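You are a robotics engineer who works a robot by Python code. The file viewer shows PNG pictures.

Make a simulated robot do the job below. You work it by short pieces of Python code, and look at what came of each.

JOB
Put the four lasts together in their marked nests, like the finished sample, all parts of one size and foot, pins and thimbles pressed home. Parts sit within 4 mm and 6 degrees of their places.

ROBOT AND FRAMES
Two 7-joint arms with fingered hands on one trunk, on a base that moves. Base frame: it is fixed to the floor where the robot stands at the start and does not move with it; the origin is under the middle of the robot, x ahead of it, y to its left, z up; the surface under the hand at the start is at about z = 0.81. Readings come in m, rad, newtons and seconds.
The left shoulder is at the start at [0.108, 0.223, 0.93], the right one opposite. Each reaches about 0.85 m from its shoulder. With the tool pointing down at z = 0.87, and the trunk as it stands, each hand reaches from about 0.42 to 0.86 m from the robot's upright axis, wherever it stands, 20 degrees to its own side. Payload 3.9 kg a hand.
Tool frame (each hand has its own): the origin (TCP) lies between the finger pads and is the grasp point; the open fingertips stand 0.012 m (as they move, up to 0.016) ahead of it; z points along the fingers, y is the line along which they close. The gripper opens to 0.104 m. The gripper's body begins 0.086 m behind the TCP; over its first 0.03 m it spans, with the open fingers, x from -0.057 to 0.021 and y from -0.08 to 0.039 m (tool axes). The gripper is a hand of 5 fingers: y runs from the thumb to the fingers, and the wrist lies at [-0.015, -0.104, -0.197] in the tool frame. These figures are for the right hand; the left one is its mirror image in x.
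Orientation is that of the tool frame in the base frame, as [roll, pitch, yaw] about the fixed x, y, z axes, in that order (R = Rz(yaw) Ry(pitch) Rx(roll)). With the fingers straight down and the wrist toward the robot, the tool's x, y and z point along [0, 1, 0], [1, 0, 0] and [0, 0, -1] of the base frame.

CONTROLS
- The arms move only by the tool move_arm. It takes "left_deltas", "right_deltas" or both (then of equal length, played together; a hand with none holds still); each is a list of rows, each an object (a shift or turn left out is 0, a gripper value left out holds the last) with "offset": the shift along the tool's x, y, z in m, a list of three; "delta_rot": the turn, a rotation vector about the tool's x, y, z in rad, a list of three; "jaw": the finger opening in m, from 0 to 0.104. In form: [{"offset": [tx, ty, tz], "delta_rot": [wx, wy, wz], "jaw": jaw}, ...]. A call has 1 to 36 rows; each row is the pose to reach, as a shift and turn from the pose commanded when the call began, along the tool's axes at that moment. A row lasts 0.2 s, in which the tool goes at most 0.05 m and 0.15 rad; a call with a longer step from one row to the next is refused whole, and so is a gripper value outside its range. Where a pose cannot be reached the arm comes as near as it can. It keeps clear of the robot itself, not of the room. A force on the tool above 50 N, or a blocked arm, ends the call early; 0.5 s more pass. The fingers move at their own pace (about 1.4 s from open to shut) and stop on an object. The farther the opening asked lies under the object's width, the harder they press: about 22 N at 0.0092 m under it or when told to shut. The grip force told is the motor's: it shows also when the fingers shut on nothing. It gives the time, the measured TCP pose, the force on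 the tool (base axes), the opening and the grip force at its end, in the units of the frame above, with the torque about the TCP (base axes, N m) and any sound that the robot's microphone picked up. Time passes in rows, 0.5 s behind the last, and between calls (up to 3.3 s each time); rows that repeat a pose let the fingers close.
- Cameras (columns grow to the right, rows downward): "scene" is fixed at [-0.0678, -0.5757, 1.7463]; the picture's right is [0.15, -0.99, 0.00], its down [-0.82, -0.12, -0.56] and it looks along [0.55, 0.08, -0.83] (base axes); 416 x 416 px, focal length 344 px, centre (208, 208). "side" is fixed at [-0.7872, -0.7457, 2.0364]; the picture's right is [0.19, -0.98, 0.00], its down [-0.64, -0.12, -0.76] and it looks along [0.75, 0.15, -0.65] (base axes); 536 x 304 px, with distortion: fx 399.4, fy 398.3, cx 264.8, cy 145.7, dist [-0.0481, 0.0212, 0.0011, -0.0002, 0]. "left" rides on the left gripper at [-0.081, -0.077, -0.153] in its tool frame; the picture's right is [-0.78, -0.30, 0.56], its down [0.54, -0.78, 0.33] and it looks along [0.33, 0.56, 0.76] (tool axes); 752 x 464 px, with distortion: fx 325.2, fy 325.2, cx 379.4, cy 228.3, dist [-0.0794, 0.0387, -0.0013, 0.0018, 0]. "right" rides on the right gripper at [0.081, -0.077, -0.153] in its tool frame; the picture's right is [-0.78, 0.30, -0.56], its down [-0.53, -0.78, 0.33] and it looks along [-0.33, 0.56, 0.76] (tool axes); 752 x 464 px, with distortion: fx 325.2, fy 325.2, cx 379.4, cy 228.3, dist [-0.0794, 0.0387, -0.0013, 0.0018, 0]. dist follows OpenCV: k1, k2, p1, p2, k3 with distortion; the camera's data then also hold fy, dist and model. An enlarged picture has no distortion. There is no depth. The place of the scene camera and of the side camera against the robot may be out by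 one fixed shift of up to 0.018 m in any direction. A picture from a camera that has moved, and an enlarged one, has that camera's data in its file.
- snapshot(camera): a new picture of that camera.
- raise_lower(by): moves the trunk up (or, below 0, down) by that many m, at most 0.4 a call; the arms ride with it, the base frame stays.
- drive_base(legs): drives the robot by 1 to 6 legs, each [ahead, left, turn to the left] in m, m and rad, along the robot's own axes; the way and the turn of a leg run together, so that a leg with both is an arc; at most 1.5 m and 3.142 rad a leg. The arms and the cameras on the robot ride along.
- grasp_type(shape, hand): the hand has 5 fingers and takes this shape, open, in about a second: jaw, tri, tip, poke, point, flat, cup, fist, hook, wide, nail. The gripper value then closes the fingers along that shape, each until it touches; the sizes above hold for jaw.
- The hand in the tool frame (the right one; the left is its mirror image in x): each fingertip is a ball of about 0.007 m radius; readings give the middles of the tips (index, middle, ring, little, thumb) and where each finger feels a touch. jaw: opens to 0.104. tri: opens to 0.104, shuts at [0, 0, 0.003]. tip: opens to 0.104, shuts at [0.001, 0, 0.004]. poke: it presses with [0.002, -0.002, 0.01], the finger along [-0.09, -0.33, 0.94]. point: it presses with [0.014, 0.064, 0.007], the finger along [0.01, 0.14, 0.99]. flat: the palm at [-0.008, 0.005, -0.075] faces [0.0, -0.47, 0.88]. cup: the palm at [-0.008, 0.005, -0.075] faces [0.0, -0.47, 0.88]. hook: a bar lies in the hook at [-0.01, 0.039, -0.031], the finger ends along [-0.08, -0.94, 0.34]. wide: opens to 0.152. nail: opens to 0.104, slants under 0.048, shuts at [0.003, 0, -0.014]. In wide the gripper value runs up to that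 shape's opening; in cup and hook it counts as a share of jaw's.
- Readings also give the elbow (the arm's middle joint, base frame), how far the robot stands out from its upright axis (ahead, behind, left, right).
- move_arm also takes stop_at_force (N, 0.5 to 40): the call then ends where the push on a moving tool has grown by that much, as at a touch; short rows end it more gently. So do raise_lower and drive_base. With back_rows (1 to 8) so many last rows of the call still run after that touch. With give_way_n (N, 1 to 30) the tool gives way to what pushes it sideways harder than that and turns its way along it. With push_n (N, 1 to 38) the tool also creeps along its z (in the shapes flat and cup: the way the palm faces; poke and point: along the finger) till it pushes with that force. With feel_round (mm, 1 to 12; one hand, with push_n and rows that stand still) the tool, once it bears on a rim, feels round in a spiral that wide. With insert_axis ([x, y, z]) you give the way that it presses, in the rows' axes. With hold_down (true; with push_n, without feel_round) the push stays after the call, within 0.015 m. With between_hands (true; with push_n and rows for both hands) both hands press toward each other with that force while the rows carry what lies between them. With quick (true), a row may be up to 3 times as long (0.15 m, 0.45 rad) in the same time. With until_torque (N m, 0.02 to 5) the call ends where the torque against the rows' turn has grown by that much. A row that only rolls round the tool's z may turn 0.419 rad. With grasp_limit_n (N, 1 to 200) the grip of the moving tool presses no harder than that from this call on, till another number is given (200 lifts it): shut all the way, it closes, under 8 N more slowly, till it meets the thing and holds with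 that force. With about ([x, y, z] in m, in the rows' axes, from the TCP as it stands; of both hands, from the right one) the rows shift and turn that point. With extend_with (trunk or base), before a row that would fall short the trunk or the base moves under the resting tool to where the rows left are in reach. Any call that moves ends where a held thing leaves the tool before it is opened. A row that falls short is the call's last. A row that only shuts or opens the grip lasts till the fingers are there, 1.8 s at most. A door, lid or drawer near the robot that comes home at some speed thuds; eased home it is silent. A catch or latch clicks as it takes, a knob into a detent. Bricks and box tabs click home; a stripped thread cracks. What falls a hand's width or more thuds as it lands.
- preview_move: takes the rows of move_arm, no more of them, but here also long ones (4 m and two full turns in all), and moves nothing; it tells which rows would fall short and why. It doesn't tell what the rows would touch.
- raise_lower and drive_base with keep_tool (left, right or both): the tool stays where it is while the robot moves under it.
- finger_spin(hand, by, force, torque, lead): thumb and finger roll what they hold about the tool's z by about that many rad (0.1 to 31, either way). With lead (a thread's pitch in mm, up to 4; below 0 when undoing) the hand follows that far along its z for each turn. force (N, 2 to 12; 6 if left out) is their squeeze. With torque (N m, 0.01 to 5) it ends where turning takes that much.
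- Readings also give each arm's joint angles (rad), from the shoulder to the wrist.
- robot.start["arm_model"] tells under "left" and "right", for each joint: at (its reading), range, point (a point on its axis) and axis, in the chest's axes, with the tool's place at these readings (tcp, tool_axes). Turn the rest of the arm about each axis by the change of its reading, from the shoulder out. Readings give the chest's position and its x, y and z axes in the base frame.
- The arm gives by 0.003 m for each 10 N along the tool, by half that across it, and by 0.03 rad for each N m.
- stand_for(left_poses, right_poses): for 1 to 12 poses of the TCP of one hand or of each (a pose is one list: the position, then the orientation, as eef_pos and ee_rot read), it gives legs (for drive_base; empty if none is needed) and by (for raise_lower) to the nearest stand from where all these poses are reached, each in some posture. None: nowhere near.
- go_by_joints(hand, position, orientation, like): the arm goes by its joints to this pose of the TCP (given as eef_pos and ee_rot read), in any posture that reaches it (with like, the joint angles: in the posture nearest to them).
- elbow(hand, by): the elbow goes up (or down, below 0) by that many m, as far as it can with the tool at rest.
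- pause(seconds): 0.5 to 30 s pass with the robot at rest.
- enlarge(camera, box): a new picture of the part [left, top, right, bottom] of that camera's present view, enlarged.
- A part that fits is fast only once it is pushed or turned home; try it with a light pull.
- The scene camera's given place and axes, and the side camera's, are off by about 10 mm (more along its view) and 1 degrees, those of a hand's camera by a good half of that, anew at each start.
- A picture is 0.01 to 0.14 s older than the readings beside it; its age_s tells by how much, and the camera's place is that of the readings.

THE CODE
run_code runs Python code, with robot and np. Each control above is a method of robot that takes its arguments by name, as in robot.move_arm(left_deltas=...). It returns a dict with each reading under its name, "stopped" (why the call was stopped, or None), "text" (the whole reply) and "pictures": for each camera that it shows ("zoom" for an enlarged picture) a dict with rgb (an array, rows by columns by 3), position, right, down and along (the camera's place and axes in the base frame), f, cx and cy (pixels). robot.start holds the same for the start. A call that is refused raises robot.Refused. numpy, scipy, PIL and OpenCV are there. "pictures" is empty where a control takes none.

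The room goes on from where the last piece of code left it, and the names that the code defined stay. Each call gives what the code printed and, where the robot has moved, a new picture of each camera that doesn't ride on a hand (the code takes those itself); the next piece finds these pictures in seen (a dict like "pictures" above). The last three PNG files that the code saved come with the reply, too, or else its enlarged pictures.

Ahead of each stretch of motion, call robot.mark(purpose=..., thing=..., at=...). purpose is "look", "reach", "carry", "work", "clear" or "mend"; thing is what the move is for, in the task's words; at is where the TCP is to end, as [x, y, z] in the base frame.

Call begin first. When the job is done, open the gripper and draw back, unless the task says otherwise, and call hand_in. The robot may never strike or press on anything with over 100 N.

Request:
begin()

```text
The code runs in /workdir/runs/start0.
clock: 0.0
left_eef_pos: [0.5029, -0.0372, 1.085]
left_ee_rot: [-3.14, -0.001, 1.571]
left_wrist_force: [0.7, 0.0, -0.3]
left_wrist_torque: [0.01, -0.01, -0.01]
left_grip_width: 0.1036
left_gripper_force: 0.0
left_shape: jaw
left_fingertips: [[-0.0063, 0.0582, 0.0034], [0.0113, 0.0587, 0.005], [0.0272, 0.0602, -0.0003], [0.0426, 0.0568, -0.0193], [0.0003, -0.0594, 0.0019]]
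left_joint angles: [2.489, 0.082, -1.089, 1.354, 1.375, -2.012, 1.211]
left_elbow: [0.3805, 0.234, 1.1159]
right_eef_pos: [0.3963, -0.4573, 1.0559]
right_ee_rot: [-3.141, 0.0, 1.572]
right_wrist_force: [0.0, 0.0, 0.6]
right_wrist_torque: [-0.03, 0.0, -0.01]
right_grip_width: 0.1036
right_gripper_force: 0.1
right_shape: jaw
right_fingertips: [[0.0059, 0.058, 0.0028], [-0.0107, 0.0589, 0.0038], [-0.0281, 0.0584, 0.0003], [-0.0431, 0.0574, -0.0193], [-0.0009, -0.0588, 0.0019]]
right_joint angles: [0.686, 1.873, 0.534, 1.696, 1.883, -1.731, 0.276]
right_elbow: [0.0887, -0.531, 1.0357]
trunk travel left (down, up): [-0.075, 0.316]
robot x, y, heading: [-0.0015, -0.0022, 0.004]
stands out: [0.579, 0.452, 0.303, 0.604]
chest position: [0.0728, -0.0022, 0.9436]
chest axes: [[0.9377, 0.0008, -0.3474], [0.0, 1.0, 0.0022], [0.3474, -0.0021, 0.9377]]
at 0 s; pictures: scene, side
```

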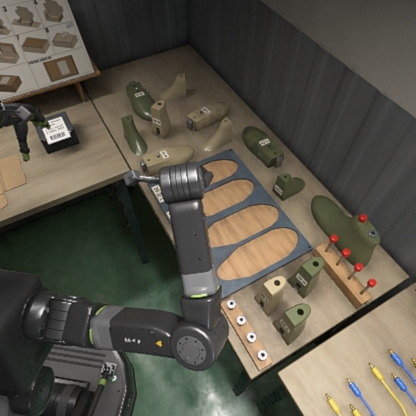

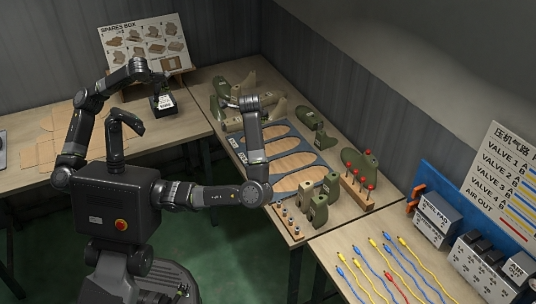

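```python
import os, json
from PIL import Image
print(robot.start.keys())
def save(p,name):
    Image.fromarray(p['rgb']).save(name)
for k,v in robot.start['pictures'].items():
    print(k,{a:b for a,b in v.items() if a!='rgb'}, v['rgb'].shape)
r=robot.enlarge(camera='scene',box=[100,50,260,210]); z1=r['pictures']['zoom']; save(z1,'z1.png')
print({a:b for a,b in z1.items() if a!='rgb'}, z1['rgb'].shape)
r=robot.enlarge(camera='scene',box=[210,190,390,370]); z2=r['pictures']['zoom']; save(z2,'z2.png')
r=robot.snapshot(camera='right'); h=r['pictures']['right']; save(h,'h.png')
print({a:b for a,b in h.items() if a!='rgb'})
print(r['text'])
```

```text
dict_keys(['stopped', 'text', 'clock', 'left_eef_pos', 'left_ee_rot', 'left_wrist_force', 'left_wrist_torque', 'left_grip_width', 'left_gripper_force', 'left_shape', 'left_fingertips', 'left_joint angles', 'left_elbow', 'right_eef_pos', 'right_ee_rot', 'right_wrist_force', 'right_wrist_torque', 'right_grip_width', 'right_gripper_force', 'right_shape', 'right_fingertips', 'right_joint angles', 'right_elbow', 'trunk travel left (down, up)', 'robot x, y, heading', 'stands out', 'chest position', 'chest axes', 'pictures', 'arm_model'])
scene {'position': array([-0.0678, -0.5757,  1.7463]), 'right': array([ 0.1503, -0.9886,  0.    ]), 'down': array([-0.8187, -0.1245, -0.5606]), 'along': array([ 0.5542,  0.0843, -0.8281]), 'f': 344.5, 'cx': 208.0, 'cy': 208.0, 'age_s': 0.124} (416, 416, 3)
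right {'position': array([ 0.3192, -0.3763,  1.207 ]), 'right': array([ 0.2964, -0.777 ,  0.5554]), 'down': array([-0.7779, -0.5338, -0.3316]), 'along': array([ 0.5541, -0.3337, -0.7626]), 'f': 325.2, 'cx': 379.4, 'cy': 228.3, 'fy': 325.2, 'dist': array([-0.0794,  0.0387, -0.0013,  0.0018,  0.    ]), 'model': 'radial', 'age_s': 0.131} (464, 752, 3)
left {'position': array([ 0.4273, -0.1157,  1.2365]), 'right': array([-0.295 , -0.7759, -0.5576]), 'down': array([-0.7791,  0.5332, -0.3297]), 'along': array([ 0.5532,  0.3372, -0.7619]), 'f': 325.2, 'cx': 379.4, 'cy': 228.3, 'fy': 325.2, 'dist': array([-0.0794,  0.0387, -0.0013,  0.0018,  0.    ]), 'model': 'radial', 'age_s': 0.112} (464, 752, 3)
side {'position': array([-0.7872, -0.7457,  2.0364]), 'right': array([ 0.1909, -0.9816,  0.    ]), 'down': array([-0.6374, -0.124 , -0.7605]), 'along': array([ 0.7465,  0.1452, -0.6493]), 'f': 399.4, 'cx': 264.8, 'cy': 145.7, 'fy': 398.3, 'dist': array([-0.0481,  0.0212,  0.0011, -0.0002,  0.    ]), 'model': 'radial', 'age_s': 0.132} (304, 536, 3)
{'position': array([-0.0678, -0.5757,  1.7463]), 'right': array([ 0.1503, -0.9886,  0.    ]), 'down': array([-0.8187, -0.1245, -0.5606]), 'along': array([ 0.5542,  0.0843, -0.8281]), 'f': 895.7, 'cx': 280.8, 'cy': 410.8, 'age_s': 0.124} (416, 416, 3)
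{'position': array([ 0.3192, -0.3763,  1.207 ]), 'right': array([ 0.2964, -0.777 ,  0.5554]), 'down': array([-0.7779, -0.5338, -0.3316]), 'along': array([ 0.5541, -0.3337, -0.7626]), 'f': 325.2, 'cx': 379.4, 'cy': 228.3, 'fy': 325.2, 'dist': array([-0.0794,  0.0387, -0.0013,  0.0018,  0.    ]), 'model': 'radial', 'age_s': 0.131}
taken
at 0 s; pictures: z1.png, z2.png, h.png
```

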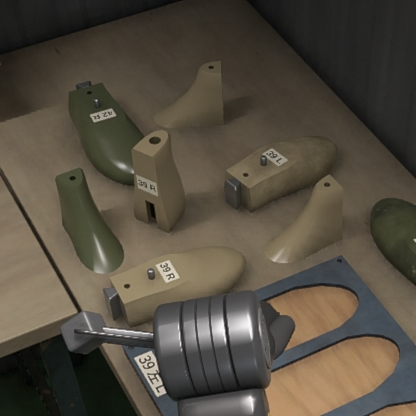

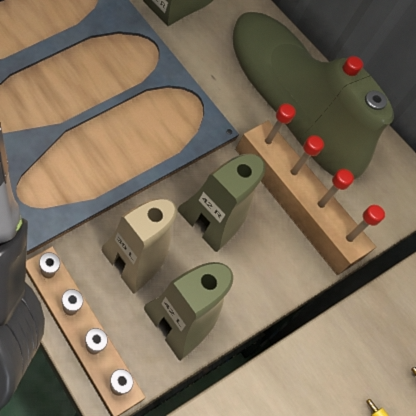

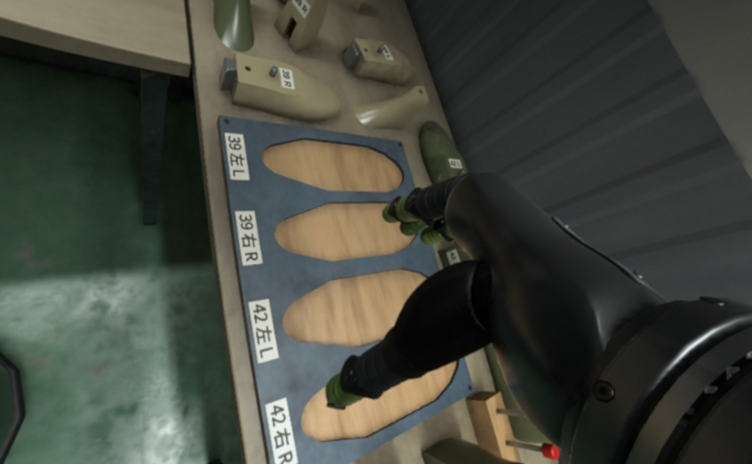

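```python
def zoom(cam,box,name,up=2):
    r=robot.enlarge(camera=cam,box=box); z=r['pictures']['zoom']
    im=Image.fromarray(z['rgb']); 
    if up!=1: im=im.resize((im.width*up,im.height*up),Image.LANCZOS)
    im.save(name); return z
za=zoom('scene',[112,68,192,148],'z1.png')
zb=zoom('scene',[170,68,250,148],'z2.png')
zc=zoom('scene',[232,118,312,198],'z3.png')
```

```text
at 0 s; pictures: z1.png, z2.png, z3.png
```

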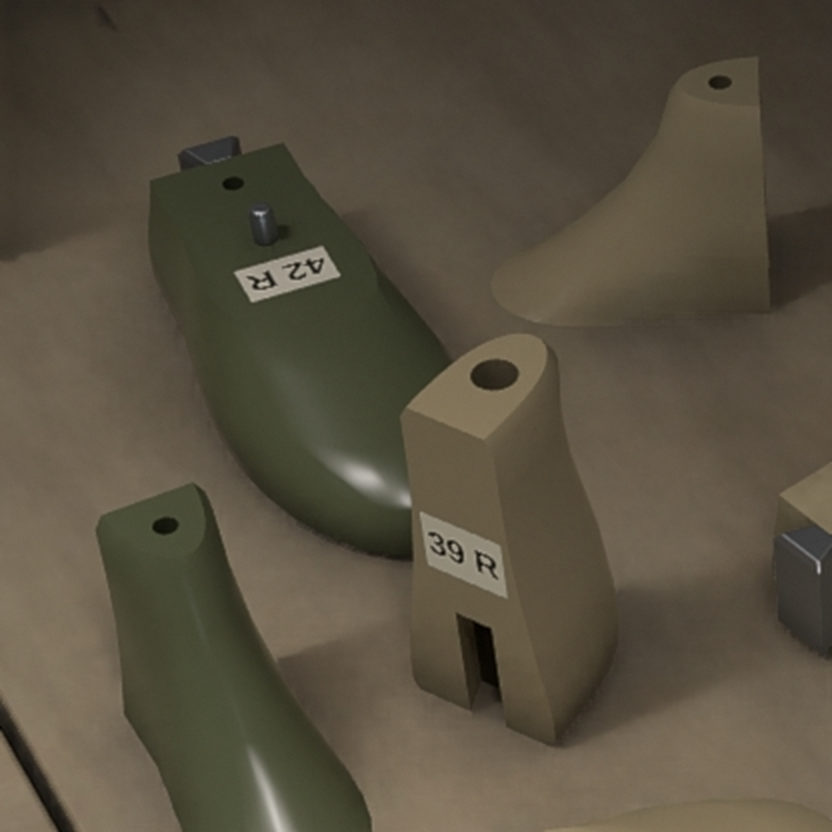

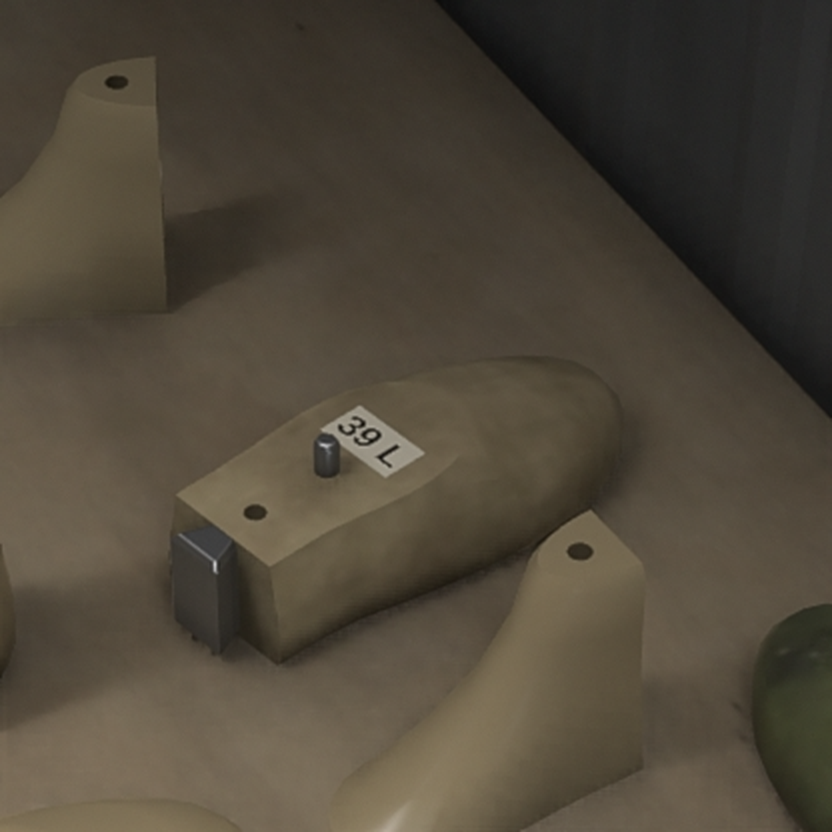

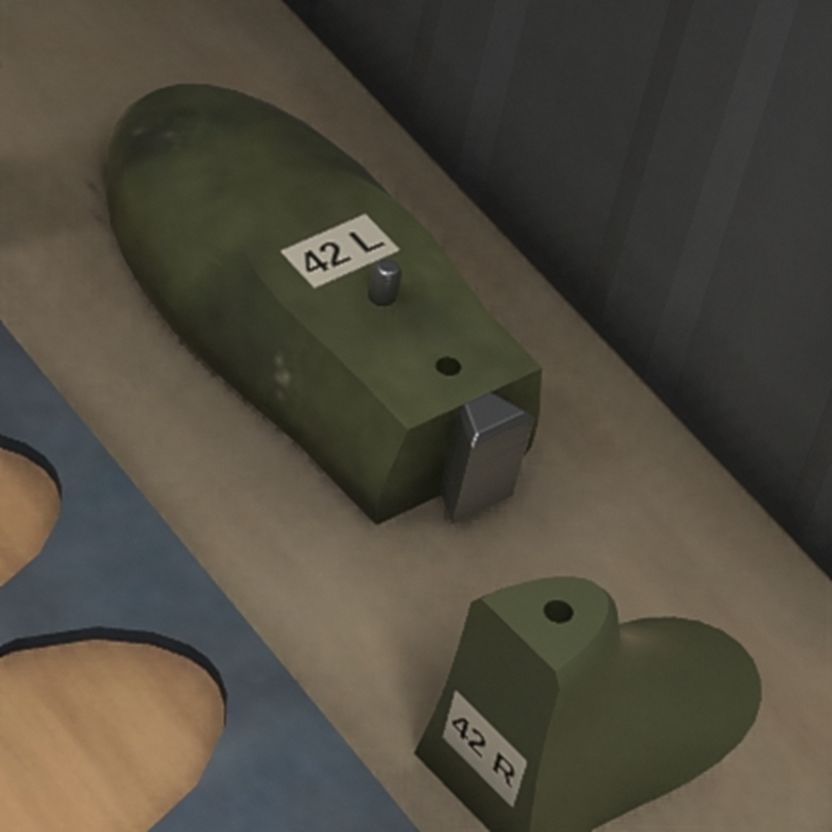

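```python
zd=zoom('scene',[304,188,390,274],'z1.png')
ze=zoom('scene',[250,255,340,345],'z2.png')
zf=zoom('side',[200,50,400,250],'z3.png')
```

```text
at 0 s; pictures: z1.png, z2.png, z3.png
```

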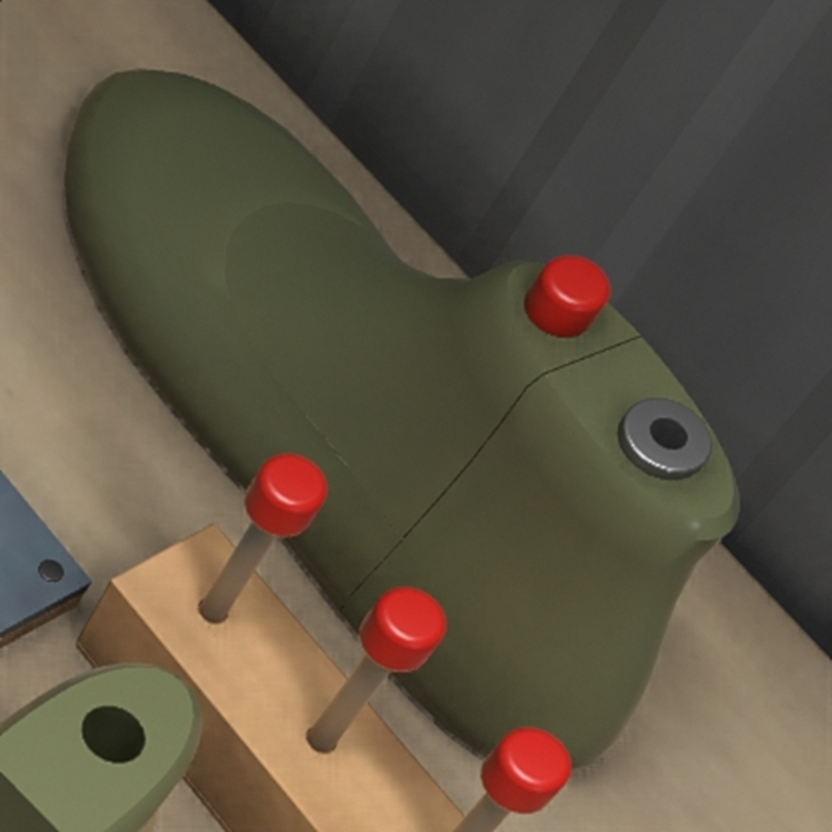

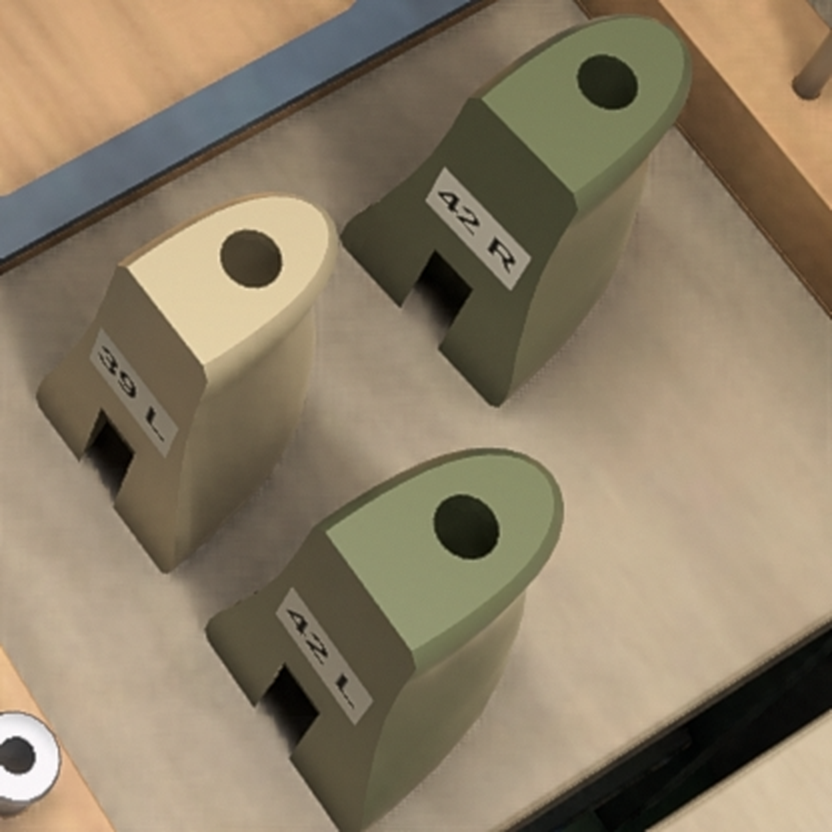

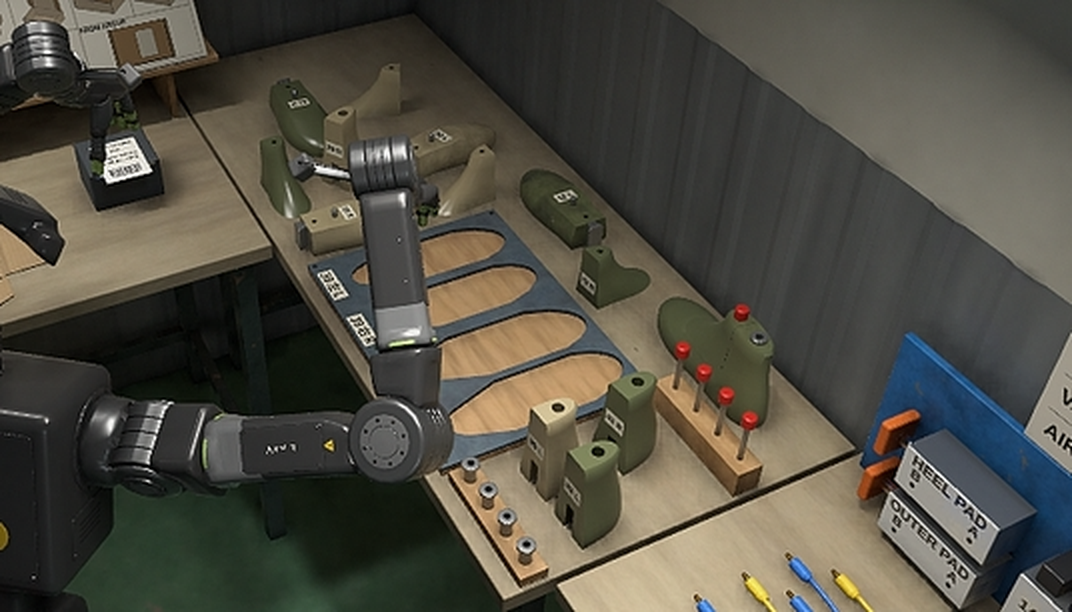

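```python
r=robot.snapshot(camera='left'); hl=r['pictures']['left']; save(hl,'h.png')
zr=zoom('right',[200,0,440,148],'z1.png',1)
print(zr['rgb'].shape)
print(json.dumps(robot.start['arm_model'],default=lambda o:np.round(o,4).tolist()))
print([m for m in dir(robot) if not m.startswith('_')])
```

```text
(459, 752, 3)
{"left": {"at": [2.48971, 0.08151, -1.08978, 1.3549, 1.37549, -2.01219, 1.21143], "range": [[-1.15192, 2.96706], [-0.40143, 2.56563], [-2.56563, 2.56563], [0.03491, 2.51327], [-2.86234, 2.86234], [-2.00713, 2.00713], [-3.00197, 3.00197]], "point": [[0.038, 0.1556, -0.0002], [0.038, 0.2251, -0.0004], [0.0973, 0.2333, 0.0776], [0.2291, 0.2346, 0.2663], [0.224, 0.1583, 0.3289], [0.1852, -0.0154, 0.432], [0.2315, -0.0155, 0.4024]], "axis": [[-0.0008, -1.0, 0.0021], [-0.7962, 0.0019, 0.605], [-0.6031, -0.0827, -0.7934], [0.7283, -0.4628, -0.5053], [0.1886, 0.8444, -0.5015], [-0.5049, -0.3546, -0.787], [-0.8422, 0.0023, 0.5392]], "slides": [false, false, false, false, false, false, false], "tcp": [0.3518, -0.031, 0.2835], "tool_axes": [[0.0002, 1.0, -0.004], [0.9375, 0.0011, 0.3481], [0.3481, -0.0038, -0.9375]]}, "right": {"at": [0.68522, 1.87274, 0.53477, 1.69559, 1.88391, -1.73206, 0.27524], "range": [[-1.15192, 2.96706], [-0.40143, 2.56563], [-2.56563, 2.56563], [0.03491, 2.51327], [-2.86234, 2.86234], [-2.00713, 2.00713], [-3.00197, 3.00197]], "point": [[0.0377, -0.1514, 0.0004], [0.0377, -0.221, 0.0006], [0.0191, -0.3147, 0.0234], [-0.0173, -0.5305, 0.095], [0.0164, -0.5228, 0.1876], [0.094, -0.4671, 0.3697], [0.1403, -0.4673, 0.34]], "axis": [[-0.0008, -1.0, 0.0021], [-0.773, -0.0007, -0.6344], [-0.1894, -0.9541, 0.2319], [-0.9149, 0.2572, 0.3111], [0.3773, 0.2708, 0.8856], [0.1452, -0.9618, 0.2322], [0.8422, -0.003, -0.5391]], "slides": [false, false, false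, false, false, false, false], "tcp": [0.2606, -0.4529, 0.2211], "tool_axes": [[0.0014, 1.0, -0.0034], [0.9374, -0.0001, 0.3481], [0.3481, -0.0037, -0.9374]]}}
['Refused', 'start']
at 0 s; pictures: h.png, z1.png
```

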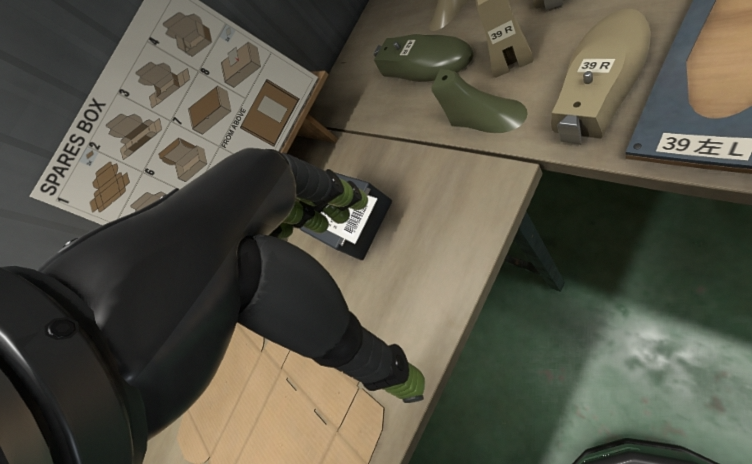

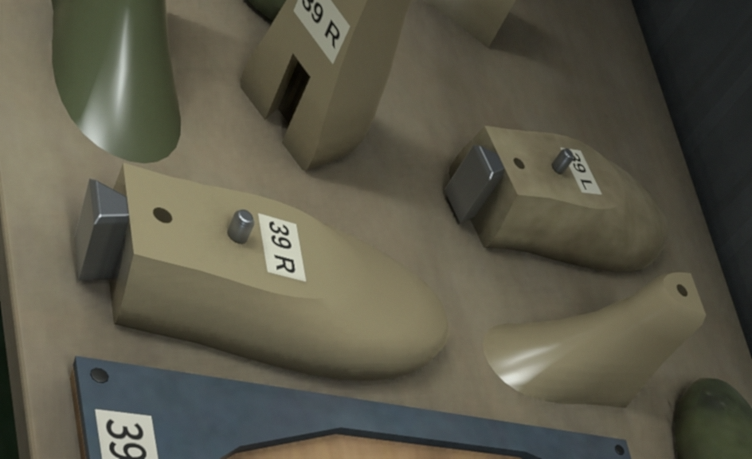

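```python
import cv2, time, pickle
from scipy.spatial.transform import Rotation as Rot
from scipy.optimize import least_squares
np.set_printoptions(precision=4,suppress=True,linewidth=160)
SZ={'scene':(416,416),'side':(536,304),'left':(752,464),'right':(752,464)}
F0={'scene':(344.5,208,208),'side':(399.4,264.8,145.7),'left':(325.2,379.4,228.3),'right':(325.2,379.4,228.3)}
print({a:b for a,b in zr.items() if a!='rgb'})
def mosaic(cam,box,s=5):
    W,H=SZ[cam]; f0,cx0,cy0=F0[cam]
    tw,th=W/s,H/s
    l,t,r_,b=box
    nx=max(1,int(np.ceil((r_-l-tw)/(tw*0.85)))+1); ny=max(1,int(np.ceil((b-t-th)/(th*0.85)))+1)
    xs=np.linspace(l,max(l,r_-tw),nx); ys=np.linspace(t,max(t,b-th),ny)
    f=f0*s; cx=(cx0-l)*s; cy=(cy0-t)*s
    OW,OH=int((r_-l)*s),int((b-t)*s)
    out=np.zeros((OH,OW,3),np.float32); wsum=np.zeros((OH,OW),np.float32)
    base=None
    for y in ys:
        for x in xs:
            x0=int(min(round(x),W-round(tw))); y0=int(min(round(y),H-round(th)))
            z=robot.enlarge(camera=cam,box=[x0,y0,x0+int(round(tw)),y0+int(round(th))])['pictures']['zoom']
            if base is None: base=z
            Rb=np.array([base['right'],base['down'],base['along']]); Rz=np.array([z['right'],z['down'],z['along']])
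            # pixel index i has coordinate i+0.5
            K=np.array([[f,0,cx-0.5],[0,f,cy-0.5],[0,0,1]]); Kz=np.array([[z['f'],0,z['cx']-0.5],[0,z.get('fy',z['f']),z['cy']-0.5],[0,0,1]])
            Hm=K@Rb@np.linalg.inv(Rz)@np.linalg.inv(Kz)
            h,w=z['rgb'].shape[:2]
            wx=np.minimum(np.arange(w)+0.0,w-1-np.arange(w)); wy=np.minimum(np.arange(h)+0.0,h-1-np.arange(h))
            wt=(np.minimum.outer(wy,wx).astype(np.float32))**3
            im=cv2.warpPerspective(z['rgb'].astype(np.float32),Hm,(OW,OH),flags=cv2.INTER_LINEAR,borderMode=cv2.BORDER_REPLICATE)
            ww=cv2.warpPerspective(wt,Hm,(OW,OH),flags=cv2.INTER_LINEAR)
            out+=im*ww[...,None]; wsum+=ww
    out=(out/np.maximum(wsum,1e-6)[...,None]).clip(0,255).astype(np.uint8)
    return dict(rgb=out,position=np.array(base['position']),right=np.array(base['right']),down=np.array(base['down']),along=np.array(base['along']),f=f,cx=cx,cy=cy,cam=cam)
t0=time.time()
MS=mosaic('scene',[100,50,400,390],6); print(time.time()-t0, MS['rgb'].shape)
Image.fromarray(MS['rgb']).save('MS.png')
```

```text
{'position': array([ 0.3192, -0.3763,  1.207 ]), 'right': array([ 0.2964, -0.777 ,  0.5554]), 'down': array([-0.7779, -0.5338, -0.3316]), 'along': array([ 0.5541, -0.3337, -0.7626]), 'f': 952.7, 'cx': 559.4, 'cy': 695.4, 'age_s': 0.131}
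30.437814474105835 (2040, 1800, 3)
at 0 s; pictures: none, as the robot has not moved
```

```python
MD=mosaic('side',[200,50,400,255],6)
MR=mosaic('right',[190,0,580,464],3)
ML=mosaic('left',[330,0,752,220],4)
for n,m in [('MD',MD),('MR',MR),('ML',ML)]:
    Image.fromarray(m['rgb']).save(n+'.png'); print(m['rgb'].shape)
pickle.dump((MS,MD,MR,ML),open('m0.pkl','wb'))
```

```text
(1230, 1200, 3)
(1392, 1170, 3)
(880, 1688, 3)
at 0 s; pictures: MD.png, MR.png, ML.png
```

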